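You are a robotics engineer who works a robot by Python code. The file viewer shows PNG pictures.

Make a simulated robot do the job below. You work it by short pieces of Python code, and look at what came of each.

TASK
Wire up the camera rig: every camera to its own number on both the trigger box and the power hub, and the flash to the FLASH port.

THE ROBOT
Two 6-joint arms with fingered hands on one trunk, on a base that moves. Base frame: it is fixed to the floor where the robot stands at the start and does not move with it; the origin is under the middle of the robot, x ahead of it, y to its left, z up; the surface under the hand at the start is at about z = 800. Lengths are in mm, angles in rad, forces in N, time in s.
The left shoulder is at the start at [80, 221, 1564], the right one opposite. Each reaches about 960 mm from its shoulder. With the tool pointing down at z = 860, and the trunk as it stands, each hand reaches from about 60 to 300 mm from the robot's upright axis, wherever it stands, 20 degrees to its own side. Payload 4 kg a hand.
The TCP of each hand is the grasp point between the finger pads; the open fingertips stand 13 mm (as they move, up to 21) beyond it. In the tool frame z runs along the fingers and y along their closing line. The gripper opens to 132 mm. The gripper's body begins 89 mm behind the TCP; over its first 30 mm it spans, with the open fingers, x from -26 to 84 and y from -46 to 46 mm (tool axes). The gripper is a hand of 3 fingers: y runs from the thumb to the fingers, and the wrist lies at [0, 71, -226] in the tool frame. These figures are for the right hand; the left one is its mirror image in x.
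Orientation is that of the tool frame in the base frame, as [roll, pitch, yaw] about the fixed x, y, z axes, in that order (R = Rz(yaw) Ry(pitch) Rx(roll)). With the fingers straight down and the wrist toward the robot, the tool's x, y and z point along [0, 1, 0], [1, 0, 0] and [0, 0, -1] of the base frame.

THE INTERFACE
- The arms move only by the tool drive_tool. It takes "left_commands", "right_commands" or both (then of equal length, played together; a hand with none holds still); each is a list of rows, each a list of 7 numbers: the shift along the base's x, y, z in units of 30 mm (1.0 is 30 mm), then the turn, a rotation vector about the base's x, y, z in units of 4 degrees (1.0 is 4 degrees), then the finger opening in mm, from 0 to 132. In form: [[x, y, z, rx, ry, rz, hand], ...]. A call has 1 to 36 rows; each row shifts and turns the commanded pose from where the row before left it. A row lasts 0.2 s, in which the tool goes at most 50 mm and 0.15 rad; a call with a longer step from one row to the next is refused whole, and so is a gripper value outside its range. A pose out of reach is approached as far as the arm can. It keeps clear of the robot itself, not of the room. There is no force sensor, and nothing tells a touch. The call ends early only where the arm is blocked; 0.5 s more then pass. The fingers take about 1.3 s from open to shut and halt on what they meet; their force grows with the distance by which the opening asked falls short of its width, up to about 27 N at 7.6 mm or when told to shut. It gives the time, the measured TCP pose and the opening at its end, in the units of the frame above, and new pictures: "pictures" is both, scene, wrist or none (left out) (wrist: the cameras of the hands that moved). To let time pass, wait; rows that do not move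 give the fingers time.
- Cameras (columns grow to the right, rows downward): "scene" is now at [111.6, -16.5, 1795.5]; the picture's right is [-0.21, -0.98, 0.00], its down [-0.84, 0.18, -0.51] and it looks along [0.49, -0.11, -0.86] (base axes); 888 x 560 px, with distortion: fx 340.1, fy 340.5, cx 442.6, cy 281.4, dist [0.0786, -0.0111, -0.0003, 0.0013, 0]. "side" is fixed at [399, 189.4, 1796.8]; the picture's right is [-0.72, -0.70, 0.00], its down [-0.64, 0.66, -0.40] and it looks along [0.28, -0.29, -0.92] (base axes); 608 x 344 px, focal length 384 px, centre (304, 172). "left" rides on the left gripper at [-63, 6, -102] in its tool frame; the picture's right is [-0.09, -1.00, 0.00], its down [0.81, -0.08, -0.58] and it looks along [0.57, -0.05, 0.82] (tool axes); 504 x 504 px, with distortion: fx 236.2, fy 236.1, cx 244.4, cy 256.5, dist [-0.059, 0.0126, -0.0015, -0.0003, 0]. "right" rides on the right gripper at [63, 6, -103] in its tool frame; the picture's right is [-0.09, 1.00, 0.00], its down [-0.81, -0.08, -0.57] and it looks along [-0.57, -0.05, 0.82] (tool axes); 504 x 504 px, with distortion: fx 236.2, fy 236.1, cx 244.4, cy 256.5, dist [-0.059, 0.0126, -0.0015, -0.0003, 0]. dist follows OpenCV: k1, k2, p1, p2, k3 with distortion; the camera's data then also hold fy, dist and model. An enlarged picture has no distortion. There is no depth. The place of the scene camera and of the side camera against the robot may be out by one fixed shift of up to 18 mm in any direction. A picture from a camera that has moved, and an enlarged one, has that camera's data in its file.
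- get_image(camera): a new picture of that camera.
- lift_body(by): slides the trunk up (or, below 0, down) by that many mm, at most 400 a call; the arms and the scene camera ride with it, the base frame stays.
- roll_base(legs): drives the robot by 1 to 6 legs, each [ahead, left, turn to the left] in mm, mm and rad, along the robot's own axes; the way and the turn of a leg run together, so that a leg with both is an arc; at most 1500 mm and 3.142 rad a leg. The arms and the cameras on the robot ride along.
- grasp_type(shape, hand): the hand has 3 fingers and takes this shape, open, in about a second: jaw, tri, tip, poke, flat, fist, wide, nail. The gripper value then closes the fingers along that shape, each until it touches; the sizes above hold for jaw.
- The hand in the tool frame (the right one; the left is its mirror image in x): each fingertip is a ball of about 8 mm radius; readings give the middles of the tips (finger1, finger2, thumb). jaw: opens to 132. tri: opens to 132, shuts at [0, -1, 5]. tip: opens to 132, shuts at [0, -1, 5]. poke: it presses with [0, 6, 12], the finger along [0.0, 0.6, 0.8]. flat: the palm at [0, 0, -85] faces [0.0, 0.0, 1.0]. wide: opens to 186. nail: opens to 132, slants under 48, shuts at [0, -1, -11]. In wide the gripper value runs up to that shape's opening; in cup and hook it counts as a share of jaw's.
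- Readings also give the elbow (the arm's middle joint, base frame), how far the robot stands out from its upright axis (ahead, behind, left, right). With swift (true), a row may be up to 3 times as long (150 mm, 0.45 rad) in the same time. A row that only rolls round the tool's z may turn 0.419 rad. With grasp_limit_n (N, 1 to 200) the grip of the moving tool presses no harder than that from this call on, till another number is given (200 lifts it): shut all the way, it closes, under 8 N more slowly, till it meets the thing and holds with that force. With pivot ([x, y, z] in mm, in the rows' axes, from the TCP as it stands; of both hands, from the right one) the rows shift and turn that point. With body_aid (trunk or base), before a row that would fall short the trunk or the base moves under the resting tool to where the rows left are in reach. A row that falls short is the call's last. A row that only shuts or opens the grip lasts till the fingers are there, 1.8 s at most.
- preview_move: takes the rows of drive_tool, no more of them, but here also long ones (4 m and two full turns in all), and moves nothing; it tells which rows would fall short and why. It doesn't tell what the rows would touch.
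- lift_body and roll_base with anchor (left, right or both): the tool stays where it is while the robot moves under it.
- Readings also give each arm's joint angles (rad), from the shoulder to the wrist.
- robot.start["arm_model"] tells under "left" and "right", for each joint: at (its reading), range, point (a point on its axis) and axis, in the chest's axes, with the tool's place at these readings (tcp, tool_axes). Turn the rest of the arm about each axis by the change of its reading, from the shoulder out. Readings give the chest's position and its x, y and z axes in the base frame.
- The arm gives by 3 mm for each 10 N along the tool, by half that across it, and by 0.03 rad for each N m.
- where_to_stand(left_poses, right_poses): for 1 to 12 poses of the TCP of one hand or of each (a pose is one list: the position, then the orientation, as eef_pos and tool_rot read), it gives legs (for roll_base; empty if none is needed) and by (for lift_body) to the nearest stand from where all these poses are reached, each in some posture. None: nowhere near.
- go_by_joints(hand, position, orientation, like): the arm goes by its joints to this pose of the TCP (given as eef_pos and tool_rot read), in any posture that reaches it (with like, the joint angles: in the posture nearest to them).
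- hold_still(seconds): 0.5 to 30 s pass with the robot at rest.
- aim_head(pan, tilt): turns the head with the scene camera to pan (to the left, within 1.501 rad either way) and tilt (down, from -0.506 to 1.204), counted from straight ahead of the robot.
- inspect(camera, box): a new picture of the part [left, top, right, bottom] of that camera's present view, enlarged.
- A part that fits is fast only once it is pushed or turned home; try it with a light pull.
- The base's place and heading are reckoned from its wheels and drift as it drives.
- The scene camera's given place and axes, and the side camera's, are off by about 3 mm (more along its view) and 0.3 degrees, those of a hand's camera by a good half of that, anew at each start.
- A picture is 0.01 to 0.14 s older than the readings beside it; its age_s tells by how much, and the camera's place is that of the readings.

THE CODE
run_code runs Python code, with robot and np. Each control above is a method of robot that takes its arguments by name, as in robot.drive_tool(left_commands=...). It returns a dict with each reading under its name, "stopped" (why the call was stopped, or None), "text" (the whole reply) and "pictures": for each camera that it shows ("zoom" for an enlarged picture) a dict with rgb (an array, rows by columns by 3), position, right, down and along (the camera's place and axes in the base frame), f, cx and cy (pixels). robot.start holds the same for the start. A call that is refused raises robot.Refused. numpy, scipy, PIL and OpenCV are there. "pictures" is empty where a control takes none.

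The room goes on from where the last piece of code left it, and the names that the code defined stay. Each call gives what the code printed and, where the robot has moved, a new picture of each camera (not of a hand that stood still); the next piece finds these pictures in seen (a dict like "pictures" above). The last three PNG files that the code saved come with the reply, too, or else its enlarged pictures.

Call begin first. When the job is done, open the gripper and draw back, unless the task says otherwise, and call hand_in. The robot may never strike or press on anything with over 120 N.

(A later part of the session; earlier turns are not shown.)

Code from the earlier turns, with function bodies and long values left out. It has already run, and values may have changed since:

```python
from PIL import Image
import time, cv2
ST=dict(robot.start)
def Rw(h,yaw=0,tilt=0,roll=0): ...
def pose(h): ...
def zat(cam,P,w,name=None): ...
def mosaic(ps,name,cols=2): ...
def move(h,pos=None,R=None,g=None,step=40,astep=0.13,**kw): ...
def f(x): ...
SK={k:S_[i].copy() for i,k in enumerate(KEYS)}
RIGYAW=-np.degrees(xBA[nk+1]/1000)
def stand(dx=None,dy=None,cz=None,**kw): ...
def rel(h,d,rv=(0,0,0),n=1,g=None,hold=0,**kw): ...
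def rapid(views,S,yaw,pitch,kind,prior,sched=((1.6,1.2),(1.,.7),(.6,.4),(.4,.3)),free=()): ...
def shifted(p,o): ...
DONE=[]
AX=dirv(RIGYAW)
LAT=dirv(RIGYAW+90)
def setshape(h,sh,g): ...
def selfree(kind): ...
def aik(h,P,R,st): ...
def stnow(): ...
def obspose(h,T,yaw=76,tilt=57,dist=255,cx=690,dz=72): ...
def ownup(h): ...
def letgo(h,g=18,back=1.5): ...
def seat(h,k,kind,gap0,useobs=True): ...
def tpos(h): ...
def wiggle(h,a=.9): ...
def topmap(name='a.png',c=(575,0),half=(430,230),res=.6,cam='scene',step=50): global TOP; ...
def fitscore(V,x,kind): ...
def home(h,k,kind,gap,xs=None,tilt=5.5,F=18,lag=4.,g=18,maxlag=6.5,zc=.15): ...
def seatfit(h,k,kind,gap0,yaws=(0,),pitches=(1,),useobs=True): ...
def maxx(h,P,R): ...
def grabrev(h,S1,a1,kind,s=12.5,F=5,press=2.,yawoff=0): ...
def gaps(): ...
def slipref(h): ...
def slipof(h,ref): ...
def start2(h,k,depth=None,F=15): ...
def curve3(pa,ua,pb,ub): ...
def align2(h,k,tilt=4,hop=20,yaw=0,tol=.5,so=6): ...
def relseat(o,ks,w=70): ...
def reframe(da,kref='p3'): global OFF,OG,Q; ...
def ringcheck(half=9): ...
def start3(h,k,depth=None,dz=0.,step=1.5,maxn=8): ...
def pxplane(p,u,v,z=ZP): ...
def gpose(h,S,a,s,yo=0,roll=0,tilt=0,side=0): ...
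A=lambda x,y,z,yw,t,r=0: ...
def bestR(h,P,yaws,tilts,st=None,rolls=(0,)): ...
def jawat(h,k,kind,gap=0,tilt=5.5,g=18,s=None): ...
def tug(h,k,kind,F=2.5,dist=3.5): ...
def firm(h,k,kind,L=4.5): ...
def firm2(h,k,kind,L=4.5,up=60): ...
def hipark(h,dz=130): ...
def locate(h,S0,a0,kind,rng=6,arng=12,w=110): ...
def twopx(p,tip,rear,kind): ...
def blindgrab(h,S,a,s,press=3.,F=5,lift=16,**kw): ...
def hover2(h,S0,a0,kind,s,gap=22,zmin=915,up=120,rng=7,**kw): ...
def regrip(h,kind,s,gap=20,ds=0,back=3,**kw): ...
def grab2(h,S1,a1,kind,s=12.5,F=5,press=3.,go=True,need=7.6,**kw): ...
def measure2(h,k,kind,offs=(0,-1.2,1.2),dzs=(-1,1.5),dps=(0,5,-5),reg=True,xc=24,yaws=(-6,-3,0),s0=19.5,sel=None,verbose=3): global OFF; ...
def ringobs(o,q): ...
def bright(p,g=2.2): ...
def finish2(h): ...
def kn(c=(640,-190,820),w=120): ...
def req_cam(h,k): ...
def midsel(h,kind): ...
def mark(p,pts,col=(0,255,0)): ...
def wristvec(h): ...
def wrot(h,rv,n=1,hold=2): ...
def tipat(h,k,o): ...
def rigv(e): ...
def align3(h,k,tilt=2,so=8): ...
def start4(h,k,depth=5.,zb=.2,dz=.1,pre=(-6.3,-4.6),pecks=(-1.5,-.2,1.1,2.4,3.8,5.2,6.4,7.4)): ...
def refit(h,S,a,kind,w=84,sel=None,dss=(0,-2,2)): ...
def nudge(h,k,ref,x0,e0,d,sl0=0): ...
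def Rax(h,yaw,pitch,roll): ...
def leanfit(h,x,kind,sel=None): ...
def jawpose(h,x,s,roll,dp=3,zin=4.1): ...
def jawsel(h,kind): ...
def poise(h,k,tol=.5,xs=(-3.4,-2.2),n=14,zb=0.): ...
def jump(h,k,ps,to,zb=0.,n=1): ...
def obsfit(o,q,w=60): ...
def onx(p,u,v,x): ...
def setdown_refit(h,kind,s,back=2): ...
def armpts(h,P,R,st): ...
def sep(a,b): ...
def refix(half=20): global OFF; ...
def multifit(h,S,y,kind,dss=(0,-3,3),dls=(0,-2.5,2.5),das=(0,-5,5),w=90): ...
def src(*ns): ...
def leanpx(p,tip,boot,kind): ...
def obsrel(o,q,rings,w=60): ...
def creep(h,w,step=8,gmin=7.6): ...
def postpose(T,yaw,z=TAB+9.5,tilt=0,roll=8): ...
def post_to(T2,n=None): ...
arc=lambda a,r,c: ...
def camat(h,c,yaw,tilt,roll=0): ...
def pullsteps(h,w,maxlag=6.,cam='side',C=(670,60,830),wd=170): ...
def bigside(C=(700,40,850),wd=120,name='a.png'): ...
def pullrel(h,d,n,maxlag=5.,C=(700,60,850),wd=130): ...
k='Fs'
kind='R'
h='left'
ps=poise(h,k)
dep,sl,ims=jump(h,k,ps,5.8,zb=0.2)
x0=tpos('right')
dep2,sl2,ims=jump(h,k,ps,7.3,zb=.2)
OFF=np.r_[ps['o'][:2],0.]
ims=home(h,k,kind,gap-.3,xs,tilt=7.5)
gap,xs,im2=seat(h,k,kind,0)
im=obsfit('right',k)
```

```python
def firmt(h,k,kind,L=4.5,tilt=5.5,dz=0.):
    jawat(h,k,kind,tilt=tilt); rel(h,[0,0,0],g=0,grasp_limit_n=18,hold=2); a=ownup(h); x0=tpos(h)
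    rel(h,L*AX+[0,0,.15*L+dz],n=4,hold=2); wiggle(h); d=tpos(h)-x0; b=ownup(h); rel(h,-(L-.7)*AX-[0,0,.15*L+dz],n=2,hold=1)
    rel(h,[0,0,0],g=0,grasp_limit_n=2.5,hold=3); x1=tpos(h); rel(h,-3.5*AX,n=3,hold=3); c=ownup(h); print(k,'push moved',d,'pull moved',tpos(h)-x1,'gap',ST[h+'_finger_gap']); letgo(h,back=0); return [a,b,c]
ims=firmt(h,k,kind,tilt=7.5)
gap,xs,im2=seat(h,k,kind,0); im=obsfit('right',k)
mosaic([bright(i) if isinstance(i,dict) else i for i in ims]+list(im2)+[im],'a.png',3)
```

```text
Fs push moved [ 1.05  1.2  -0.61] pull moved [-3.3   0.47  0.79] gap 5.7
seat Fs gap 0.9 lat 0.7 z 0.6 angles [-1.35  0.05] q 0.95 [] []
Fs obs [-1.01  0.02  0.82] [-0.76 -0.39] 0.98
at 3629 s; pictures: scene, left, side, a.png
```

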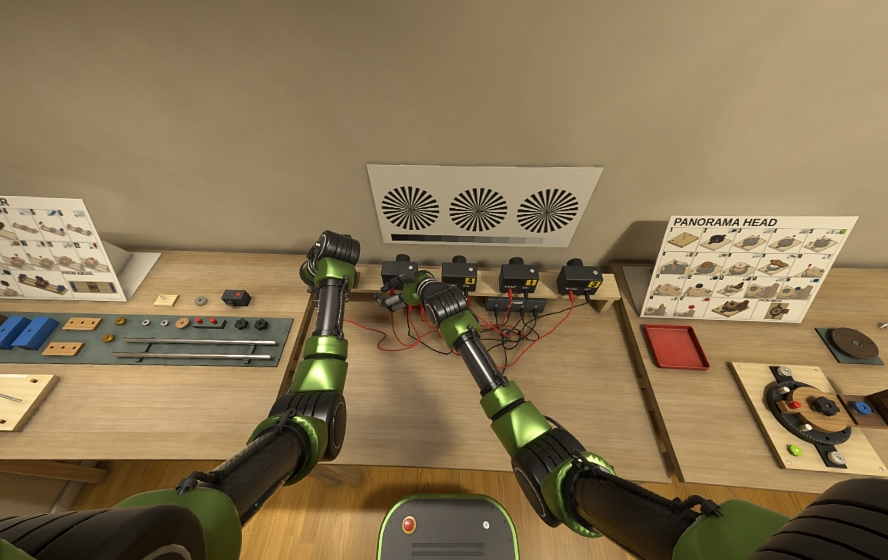

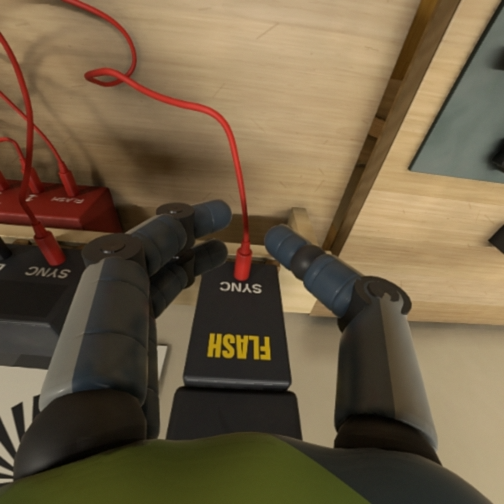

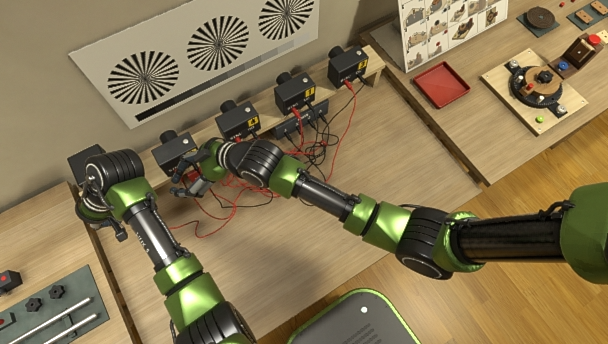

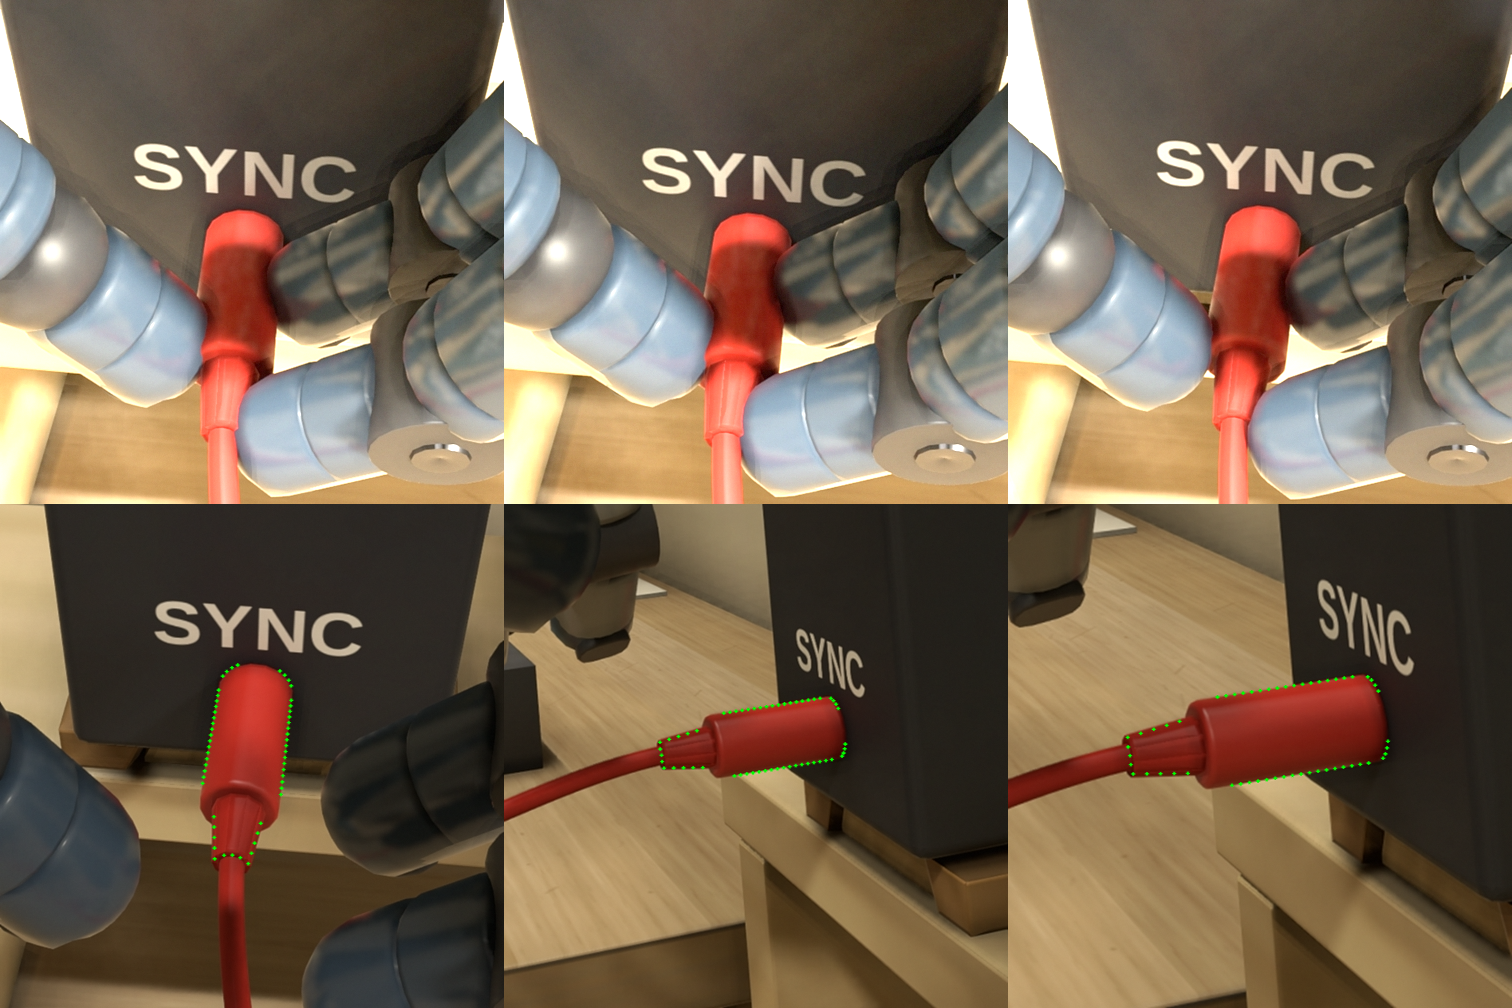

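```python
DONE.append(k); finish2(h); stand(105,0,1480)
topmap('a.png',c=(690,10),half=(420,170),res=.46,step=50)
ps_=[zat('scene',np.array([800,y,880.]),130) for y in (290,60,-200)]
Image.fromarray(np.vstack([np.hstack([p['rgb'] for p in ps_[:2]]),np.hstack([ps_[2]['rgb'],zat('scene',np.array([740,-110,830.]),90)['rgb']])])).save('b.png'); print(sorted(DONE),len(DONE))
```

```text
base [111.5   -3.33   0.02] chest [ 107.71   -2.21 1479.8 ]
['Fs', 'c1d', 'c1s', 'c2d', 'c2s', 'c3d', 'c3s', 'c4d', 'c4s', 'p1', 'p2', 'p3', 'p4', 't1', 't2', 't3', 't4', 'tF'] 18
at 3640 s; pictures: scene, right, left, side, a.png, b.png
```

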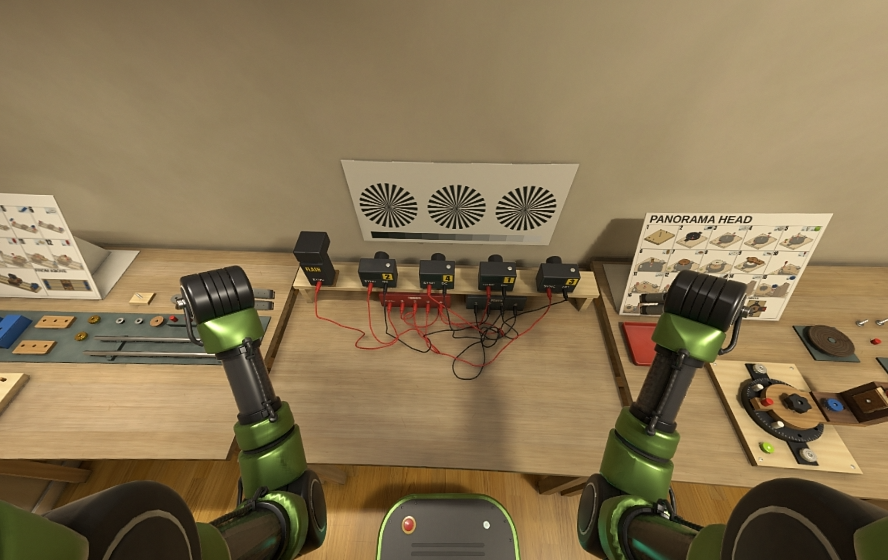

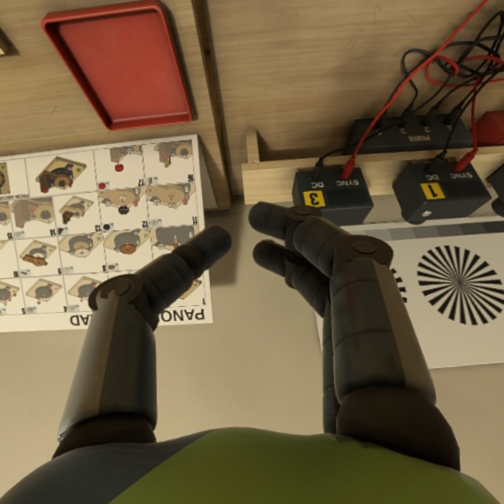

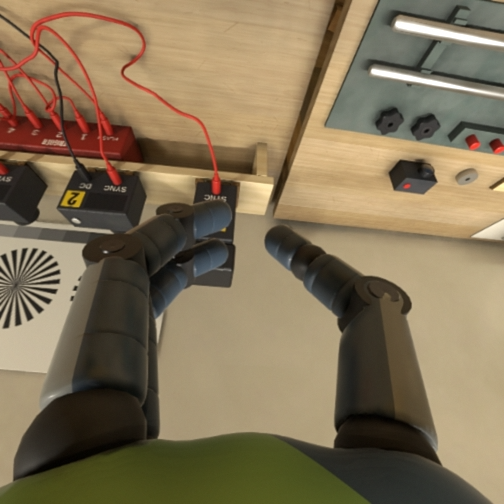

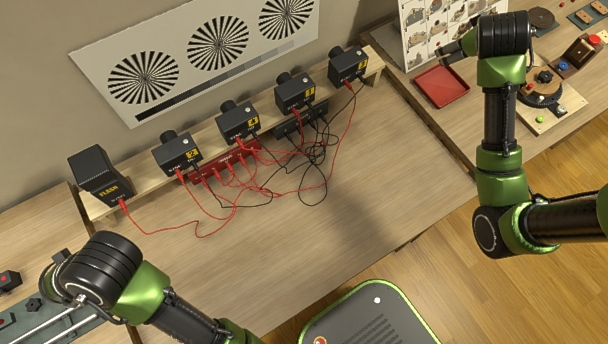

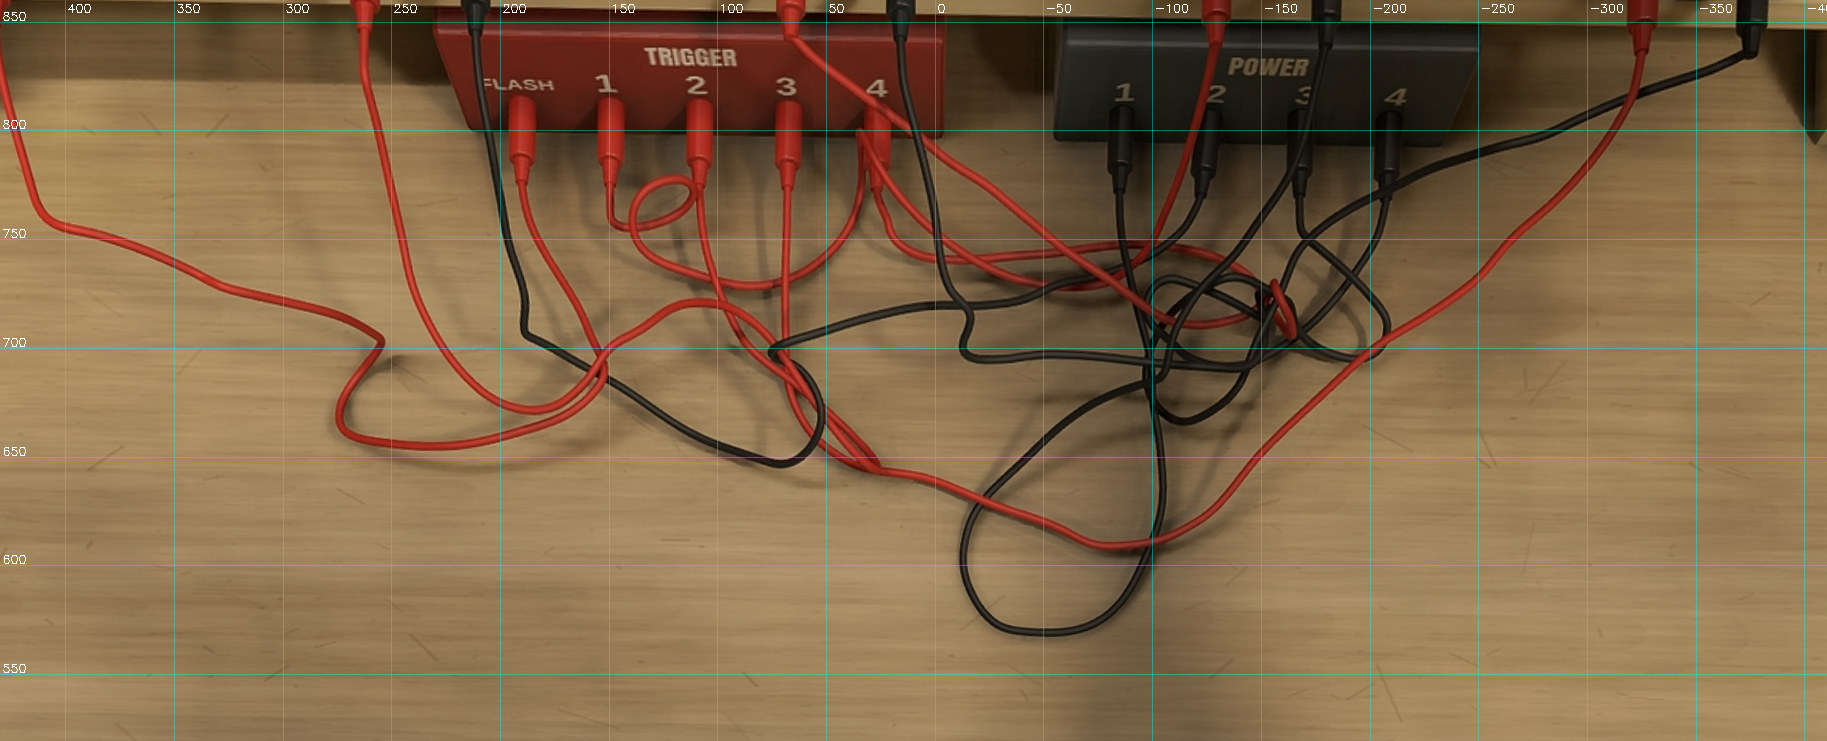

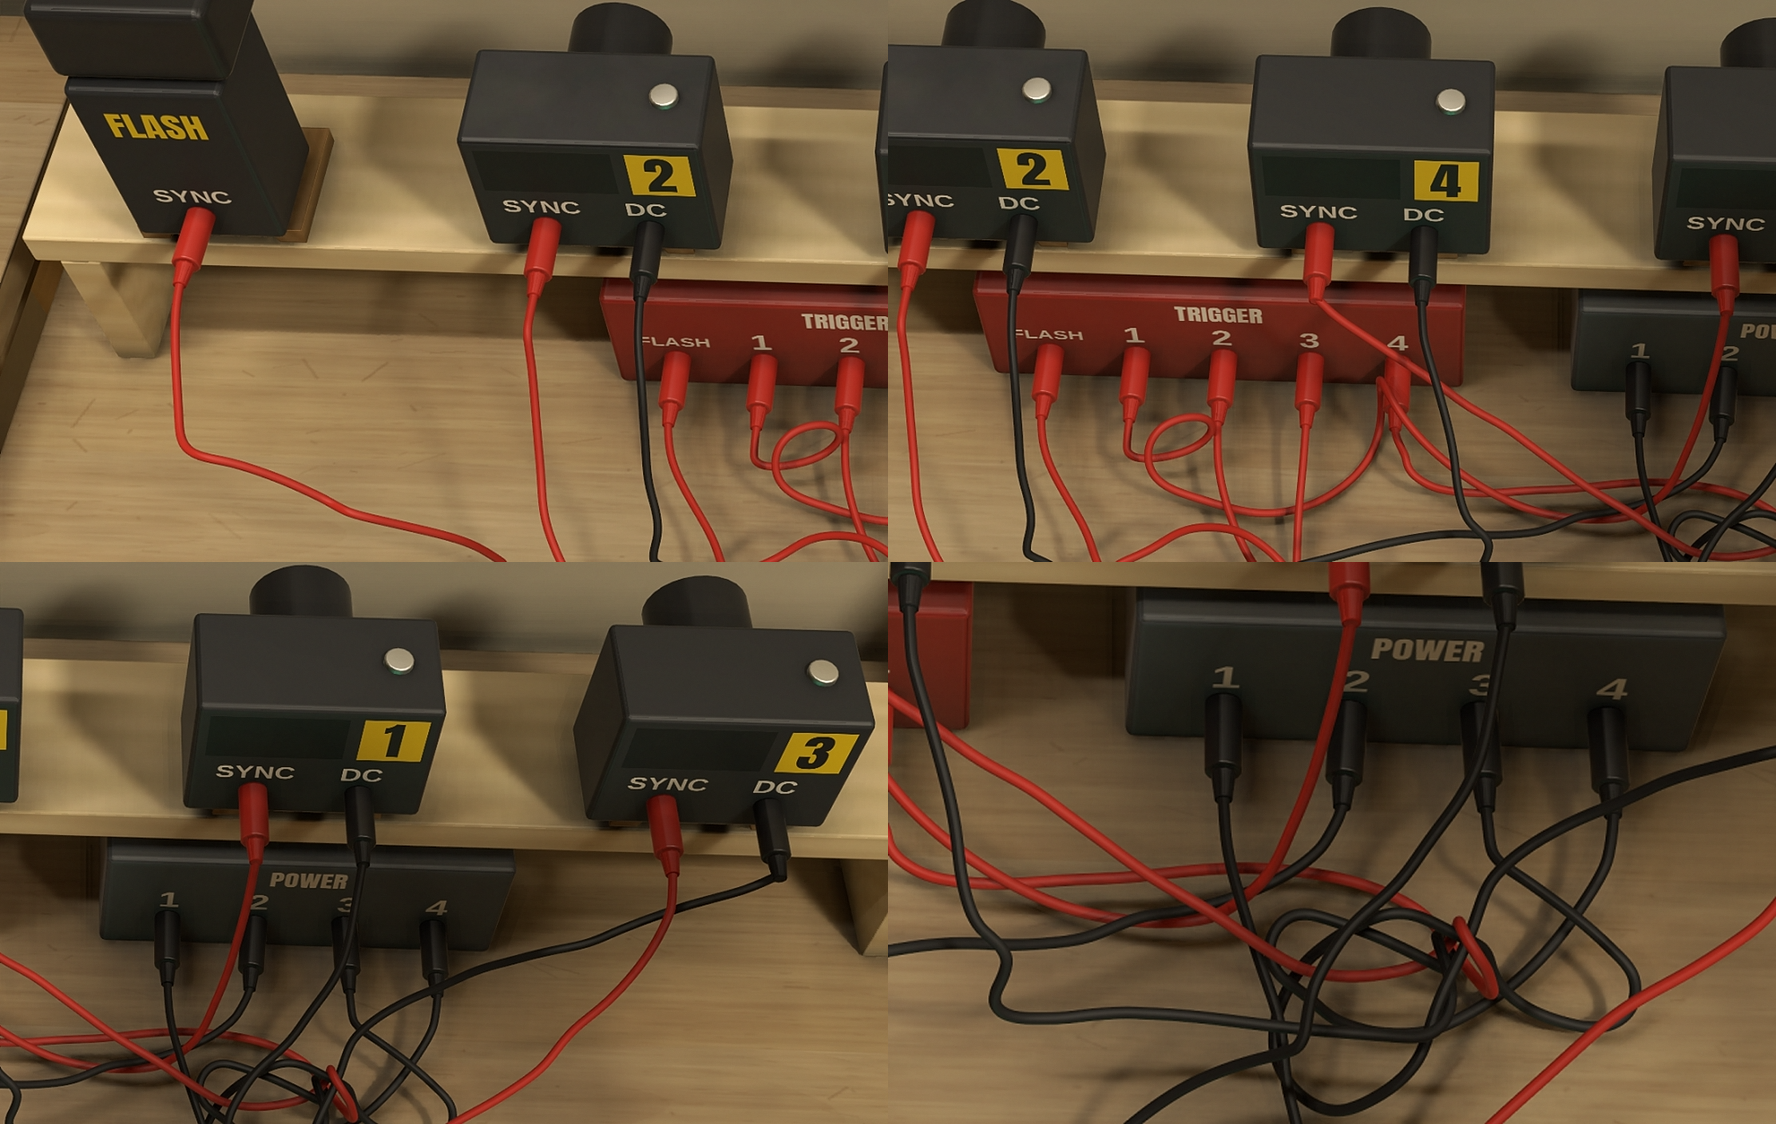

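```python
def seatrow(o,keys,w=50):
    ims=[]
    for q in keys:
        kd='K' if q[0]=='p' or q[-1]=='d' else 'R'
        p=shifted(zat(o,SK[q]-OFF-14*AX,w),OFF); best=None; V=[(p,selfree(kd))]
        for dx in (0,-3,3):
            for dz in (0,-2.5,2.5):
                x,qq,im=rapid(V,SK[q]+dx*AX+[0,0,dz],RIGYAW,0,kd,[4,.05,2,.1,4],sched=((2.4,1.8),(1.6,1.2),(1.,.7),(.5,.35))); sc=fitscore(V,x,kd)[0]+.3*qq
                if best is None or sc>best[0]: best=(sc,x,im[0])
        sc,x,im=best; print(q,'x %.1f z %.1f pitch %.1f score %.2f'%((x[:3]-SK[q])@AX,x[2]-SK[q][2],x[4],sc)); ims.append(im)
    return ims
for o,c,yw,tl in [('left',(650,330,985),-60,35),('right',(640,-80,1010),55,35),('right',(650,-340,985),60,35),('left',(640,30,1010),-55,35)]:
    P,R=camat(o,c,yw,tl); print(o,P,round(float(aik(o,P,R,stnow())[0]),2),maxx(o,P,R))
```

```text
left [712.1  238.3  937.03] 0.28 758.0
right [709.68   8.65 961.45] 0.36 742.0
right [ 711.69 -245.62  936.45] 0.28 758.0
left [709.85 -55.93 962.03] 0.41 743.0
at 3640 s; pictures: none, as the robot has not moved
```

```python
o='left'; setshape(o,'jaw',24); P,R=camat(o,(635,320,1010),-58,30); move(o,P+[-50,40,50],Rw(o,-40,32)); move(o,P,R); rel(o,[0,0,0],hold=2)
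ims=seatrow(o,['tF','t1','t2','t3','t4','c2s','c2d','c4s','c4d'],w=52); mosaic([cv2.resize(bright({'rgb':i},1.3),(420,420)) for i in ims],'a.png',3)
```

```text
tF x -1.7 z 0.7 pitch -0.5 score 1.27
t1 x -1.5 z 0.2 pitch -0.6 score 1.27
t2 x -1.9 z 0.4 pitch 0.0 score 1.26
t3 x -1.9 z 0.3 pitch 0.3 score 1.07
t4 x -2.3 z 0.2 pitch 0.1 score 0.95
c2s x -3.9 z 1.6 pitch 0.1 score 1.27
c2d x -2.5 z 0.8 pitch 1.4 score 0.66
c4s x -1.9 z 0.2 pitch -0.1 score 1.28
c4d x -2.7 z 0.5 pitch -0.3 score 1.24
at 3645 s; pictures: scene, left, side, a.png
```

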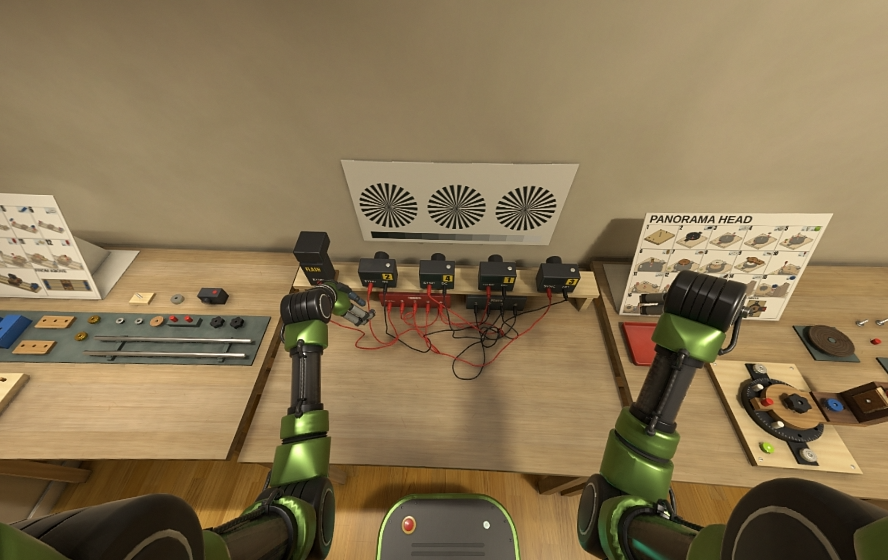

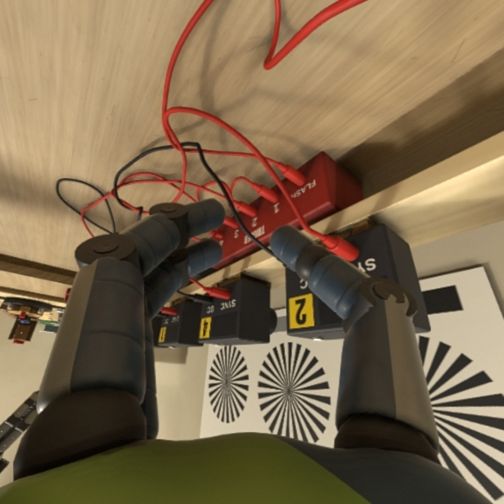

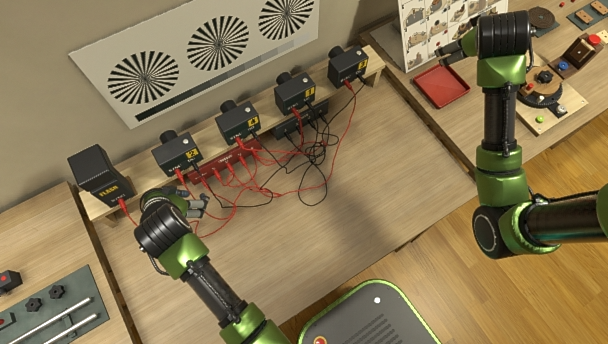

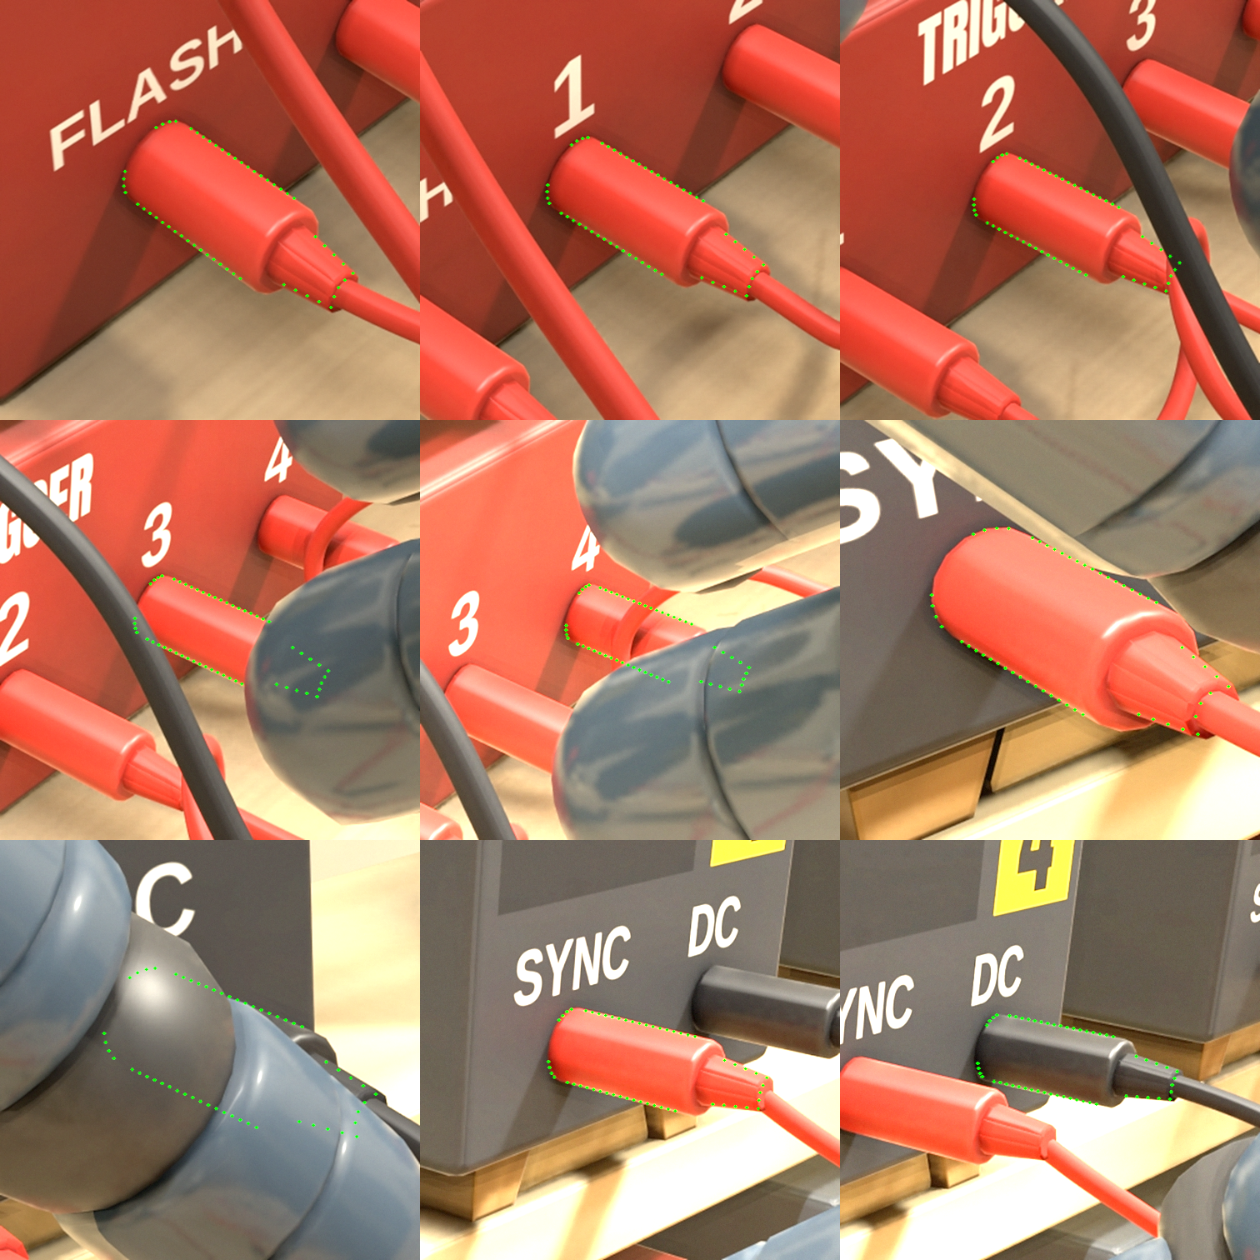

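```python
P,R=obspose(o,SK['c2s']-OFF,dz=85,cx=680); move(o,P+[-40,20,40],Rw(o,-65,45)); move(o,P,R); rel(o,[0,0,0],hold=2)
ims=seatrow(o,['c2s','c2d','c4s','c4d'],w=52)
P,R=camat(o,(640,90,1030),-60,28); move(o,pose(o)[0]+[-60,0,60],Rw(o,-60,40)); move(o,P+[-20,0,40],R); move(o,P,R,g=40); rel(o,[0,0,0],hold=2)
ims+=seatrow(o,['p1','p2','p3','p4','c1s','c1d','c3s','c3d'],w=50); mosaic([cv2.resize(bright({'rgb':i},1.4),(400,400)) for i in ims],'a.png',4)
```

```text
!! move off left [  2.5  -17.91 -12.75] [1.71 1.13 1.2 ] ['left hand out of reach, approached as far as the arm can: row 5 (row 5: joint 6 at its end (1 is at the shoulder); short by 27.0 mm and 0.052 rad)']
!! move off left [-33.83   0.64  29.15] [12.61  5.25 11.99] ['left hand out of reach, approached as far as the arm can: row 1 (row 1: joint 6 at its end (1 is at the shoulder); short by 14.0 mm and 0.105 rad)']
c2s x -0.8 z 1.3 pitch 0.2 score 1.27
c2d x -1.6 z 1.3 pitch 1.0 score 1.22
c4s x -1.5 z 1.4 pitch -0.2 score 0.76
c4d x -2.3 z 1.4 pitch -0.4 score 0.82
p1 x -2.1 z -1.2 pitch -0.8 score 1.15
p2 x -1.0 z -1.2 pitch 5.9 score 1.13
p3 x -2.6 z -1.0 pitch -0.6 score 1.07
p4 x -3.1 z -1.2 pitch 1.3 score 1.19
c1s x -2.0 z -0.7 pitch -0.6 score 1.29
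c1d x -2.7 z -0.6 pitch -0.1 score 1.14
c3s x -2.6 z -0.8 pitch 0.2 score 1.28
c3d x -3.3 z -0.8 pitch 1.2 score 1.13
at 3653 s; pictures: scene, left, side, a.png
```

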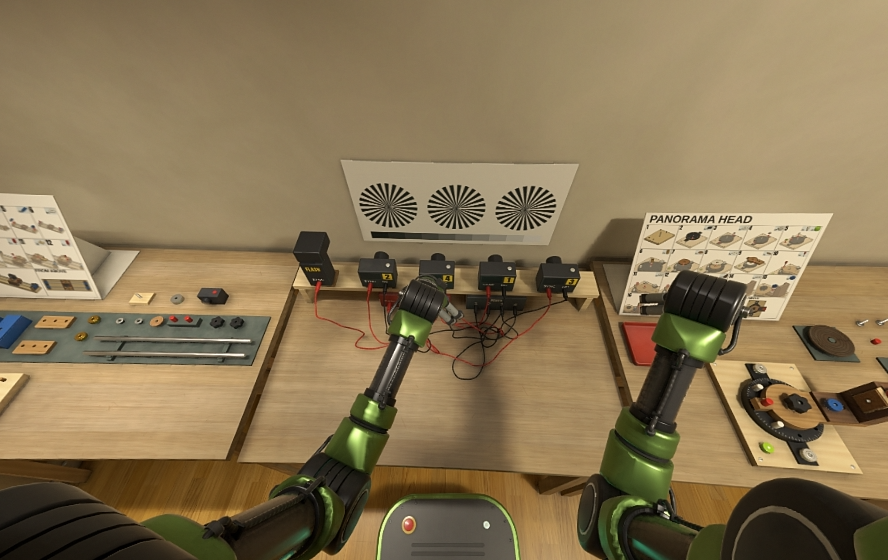

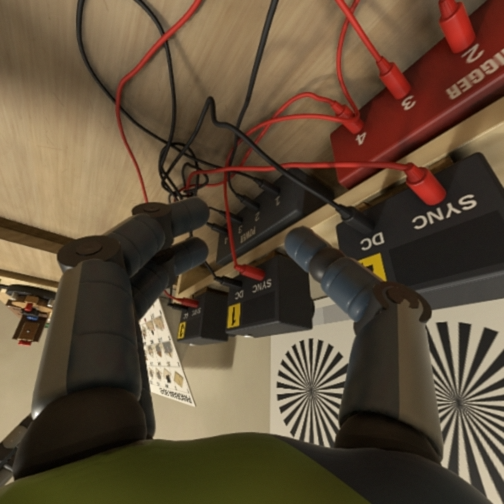

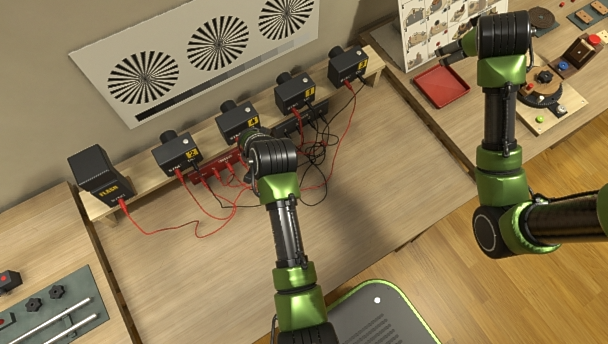

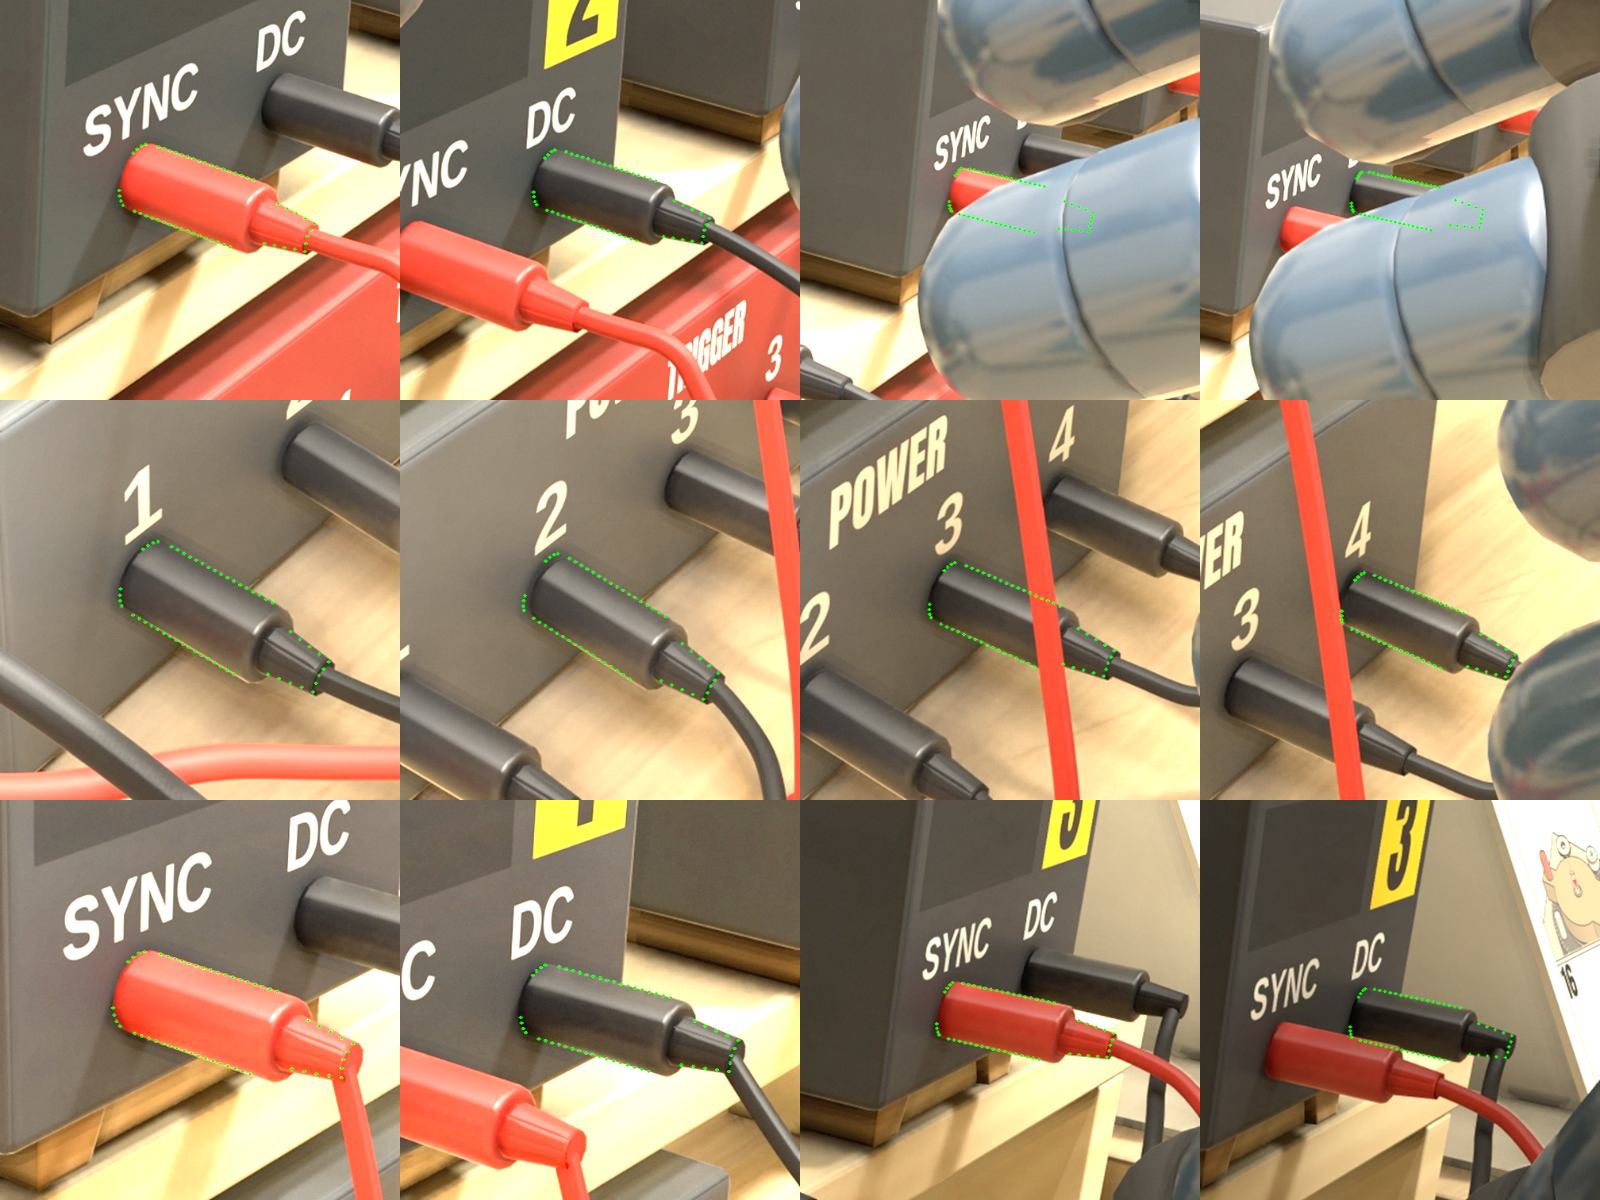

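```python
c=SK['p2']-OFF-14*AX
v1=zat('left',c,84)
P,R=camat(o,(620,-60,1000),-20,28); print(P,aik(o,P,R,stnow())[0],maxx(o,P,R)); move(o,P+[-20,20,30],R); move(o,P,R,g=60); rel(o,[0,0,0],hold=2); v2=zat('left',c,100)
v3=zat('scene',c,50); v4=zat('side',c,45)
mosaic([bright(v1,1.6),bright(v2,1.6),bright(v3,1.6),bright(v4,1.6)],'a.png',2)
```

```text
[720.24 -88.05 938.93] 0.3598018918829392 734.0
at 3658 s; pictures: scene, left, side, a.png
```

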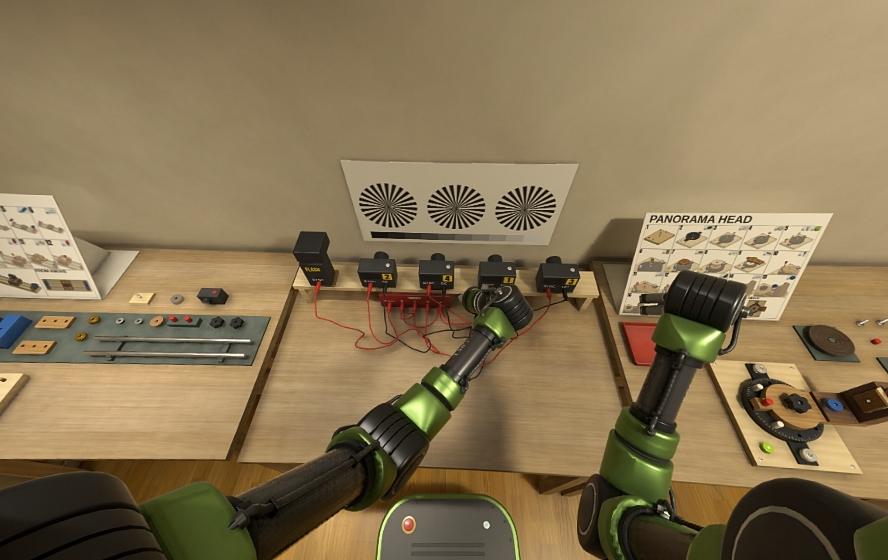

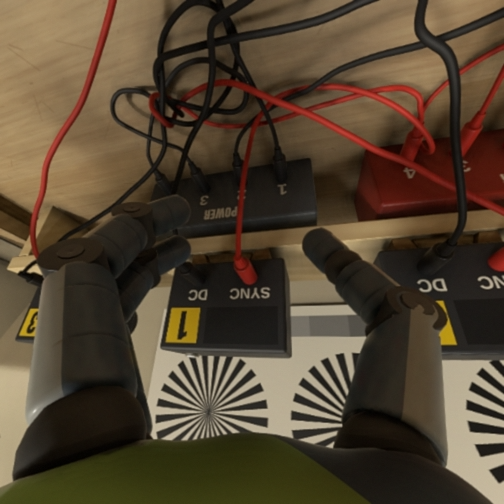

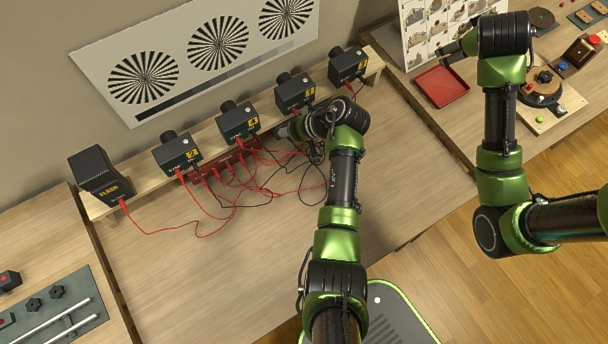

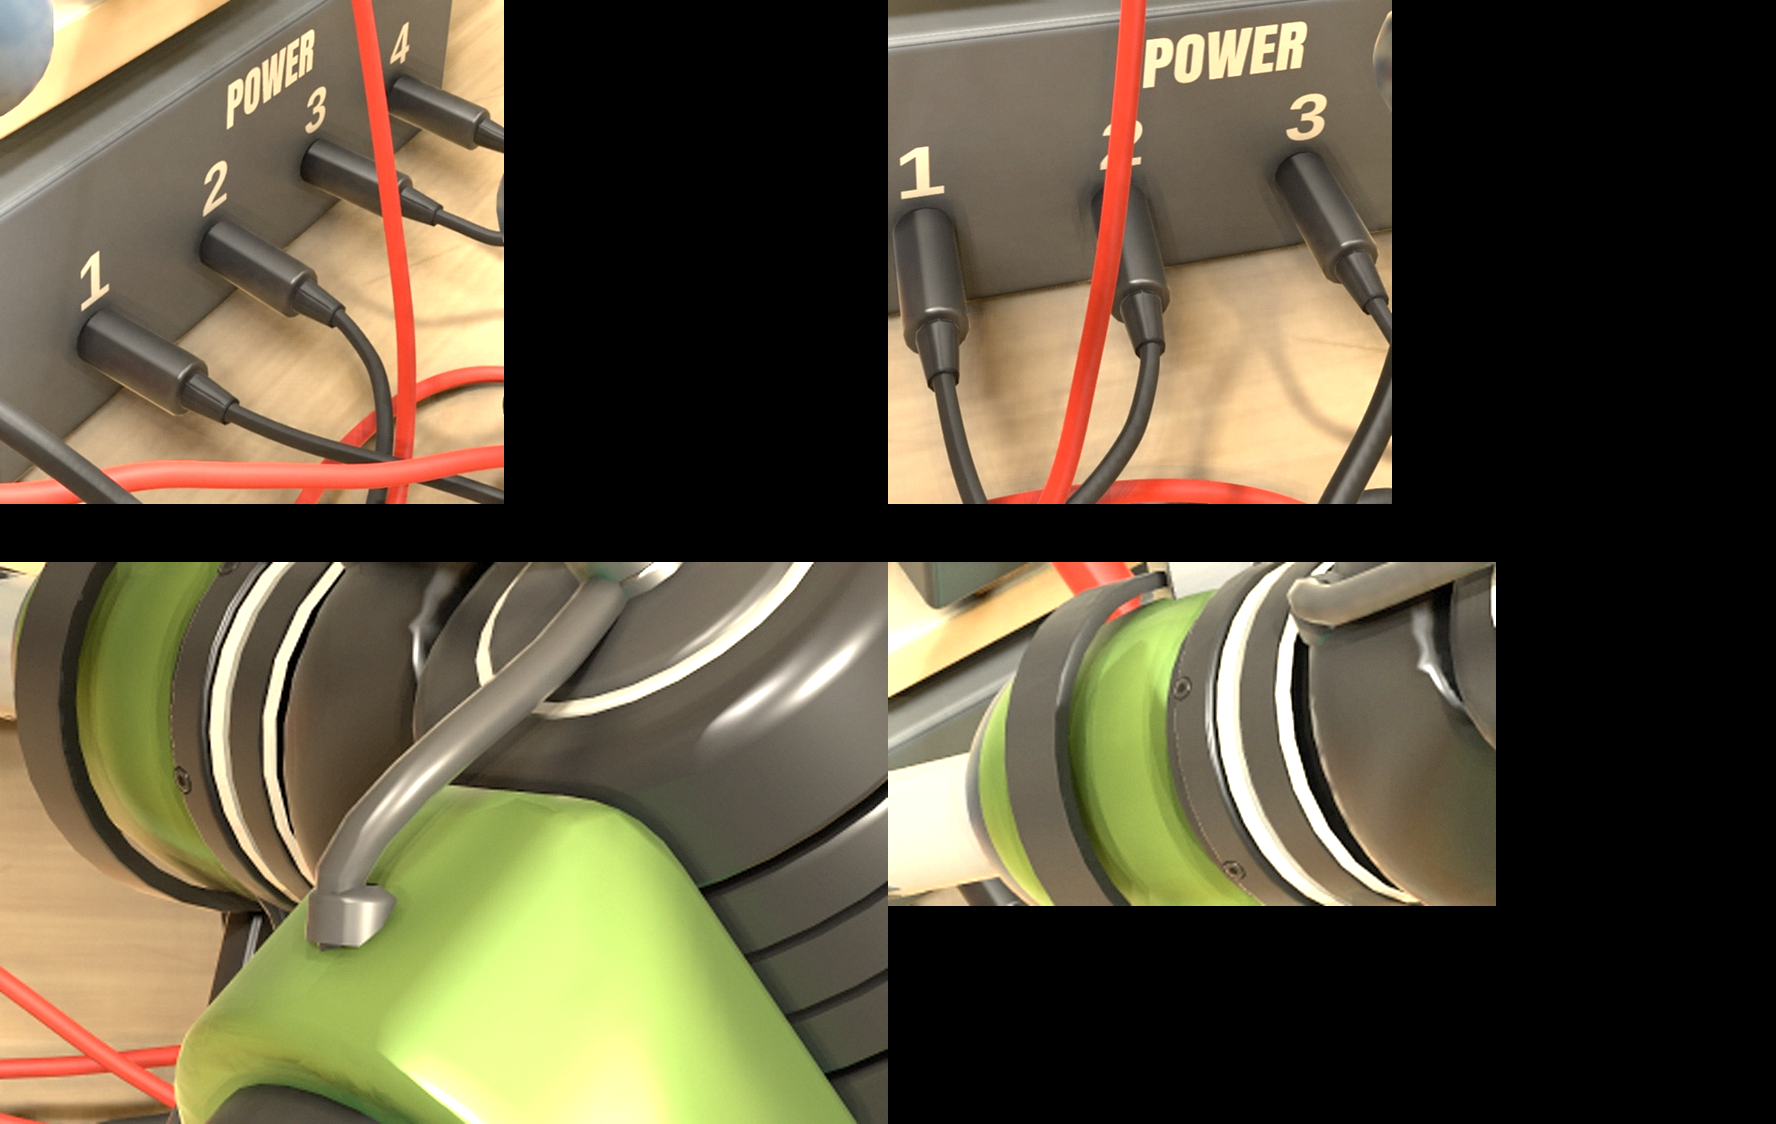

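```python
def fit2v(views,q,kd='K',y0s=(0,-4,-7)):
    V=[(shifted(v,OFF),selfree(kd)) for v in views]; best=None
    for y0 in y0s:
        for dx in (-2,-4):
            x,qq,im=rapid(V,SK[q]+dx*AX,RIGYAW+y0,0,kd,[3,2,2,5,4],sched=((2.,1.5),(1.4,1.),(.9,.6),(.5,.35))); sc=sum(fitscore(V,x,kd))+.3*qq
            if best is None or sc>best[0]: best=(sc,x,im)
    sc,x,im=best; e=x[:3]-SK[q]; print(q,'x %.1f lat %.1f z %.1f yaw %.1f pitch %.1f sc %.2f'%(e@AX,e@LAT,e[2],x[3]-RIGYAW,x[4],sc)); return x,im
ims=[]
for q in ('p1','p2','p3'):
    x,im=fit2v([v1,v2],q); ims+=im
mosaic([bright({'rgb':i},1.5) for i in ims[0::2]+ims[1::2]],'a.png',3)
```

```text
p1 x 0.3 lat -0.1 z -0.8 yaw -1.6 pitch 0.1 sc 1.87
p2 x -3.7 lat 0.5 z -0.9 yaw -5.8 pitch -0.0 sc 1.69
p3 x -2.0 lat -0.1 z -0.8 yaw 1.3 pitch 0.5 sc 1.73
at 3658 s; pictures: a.png
```

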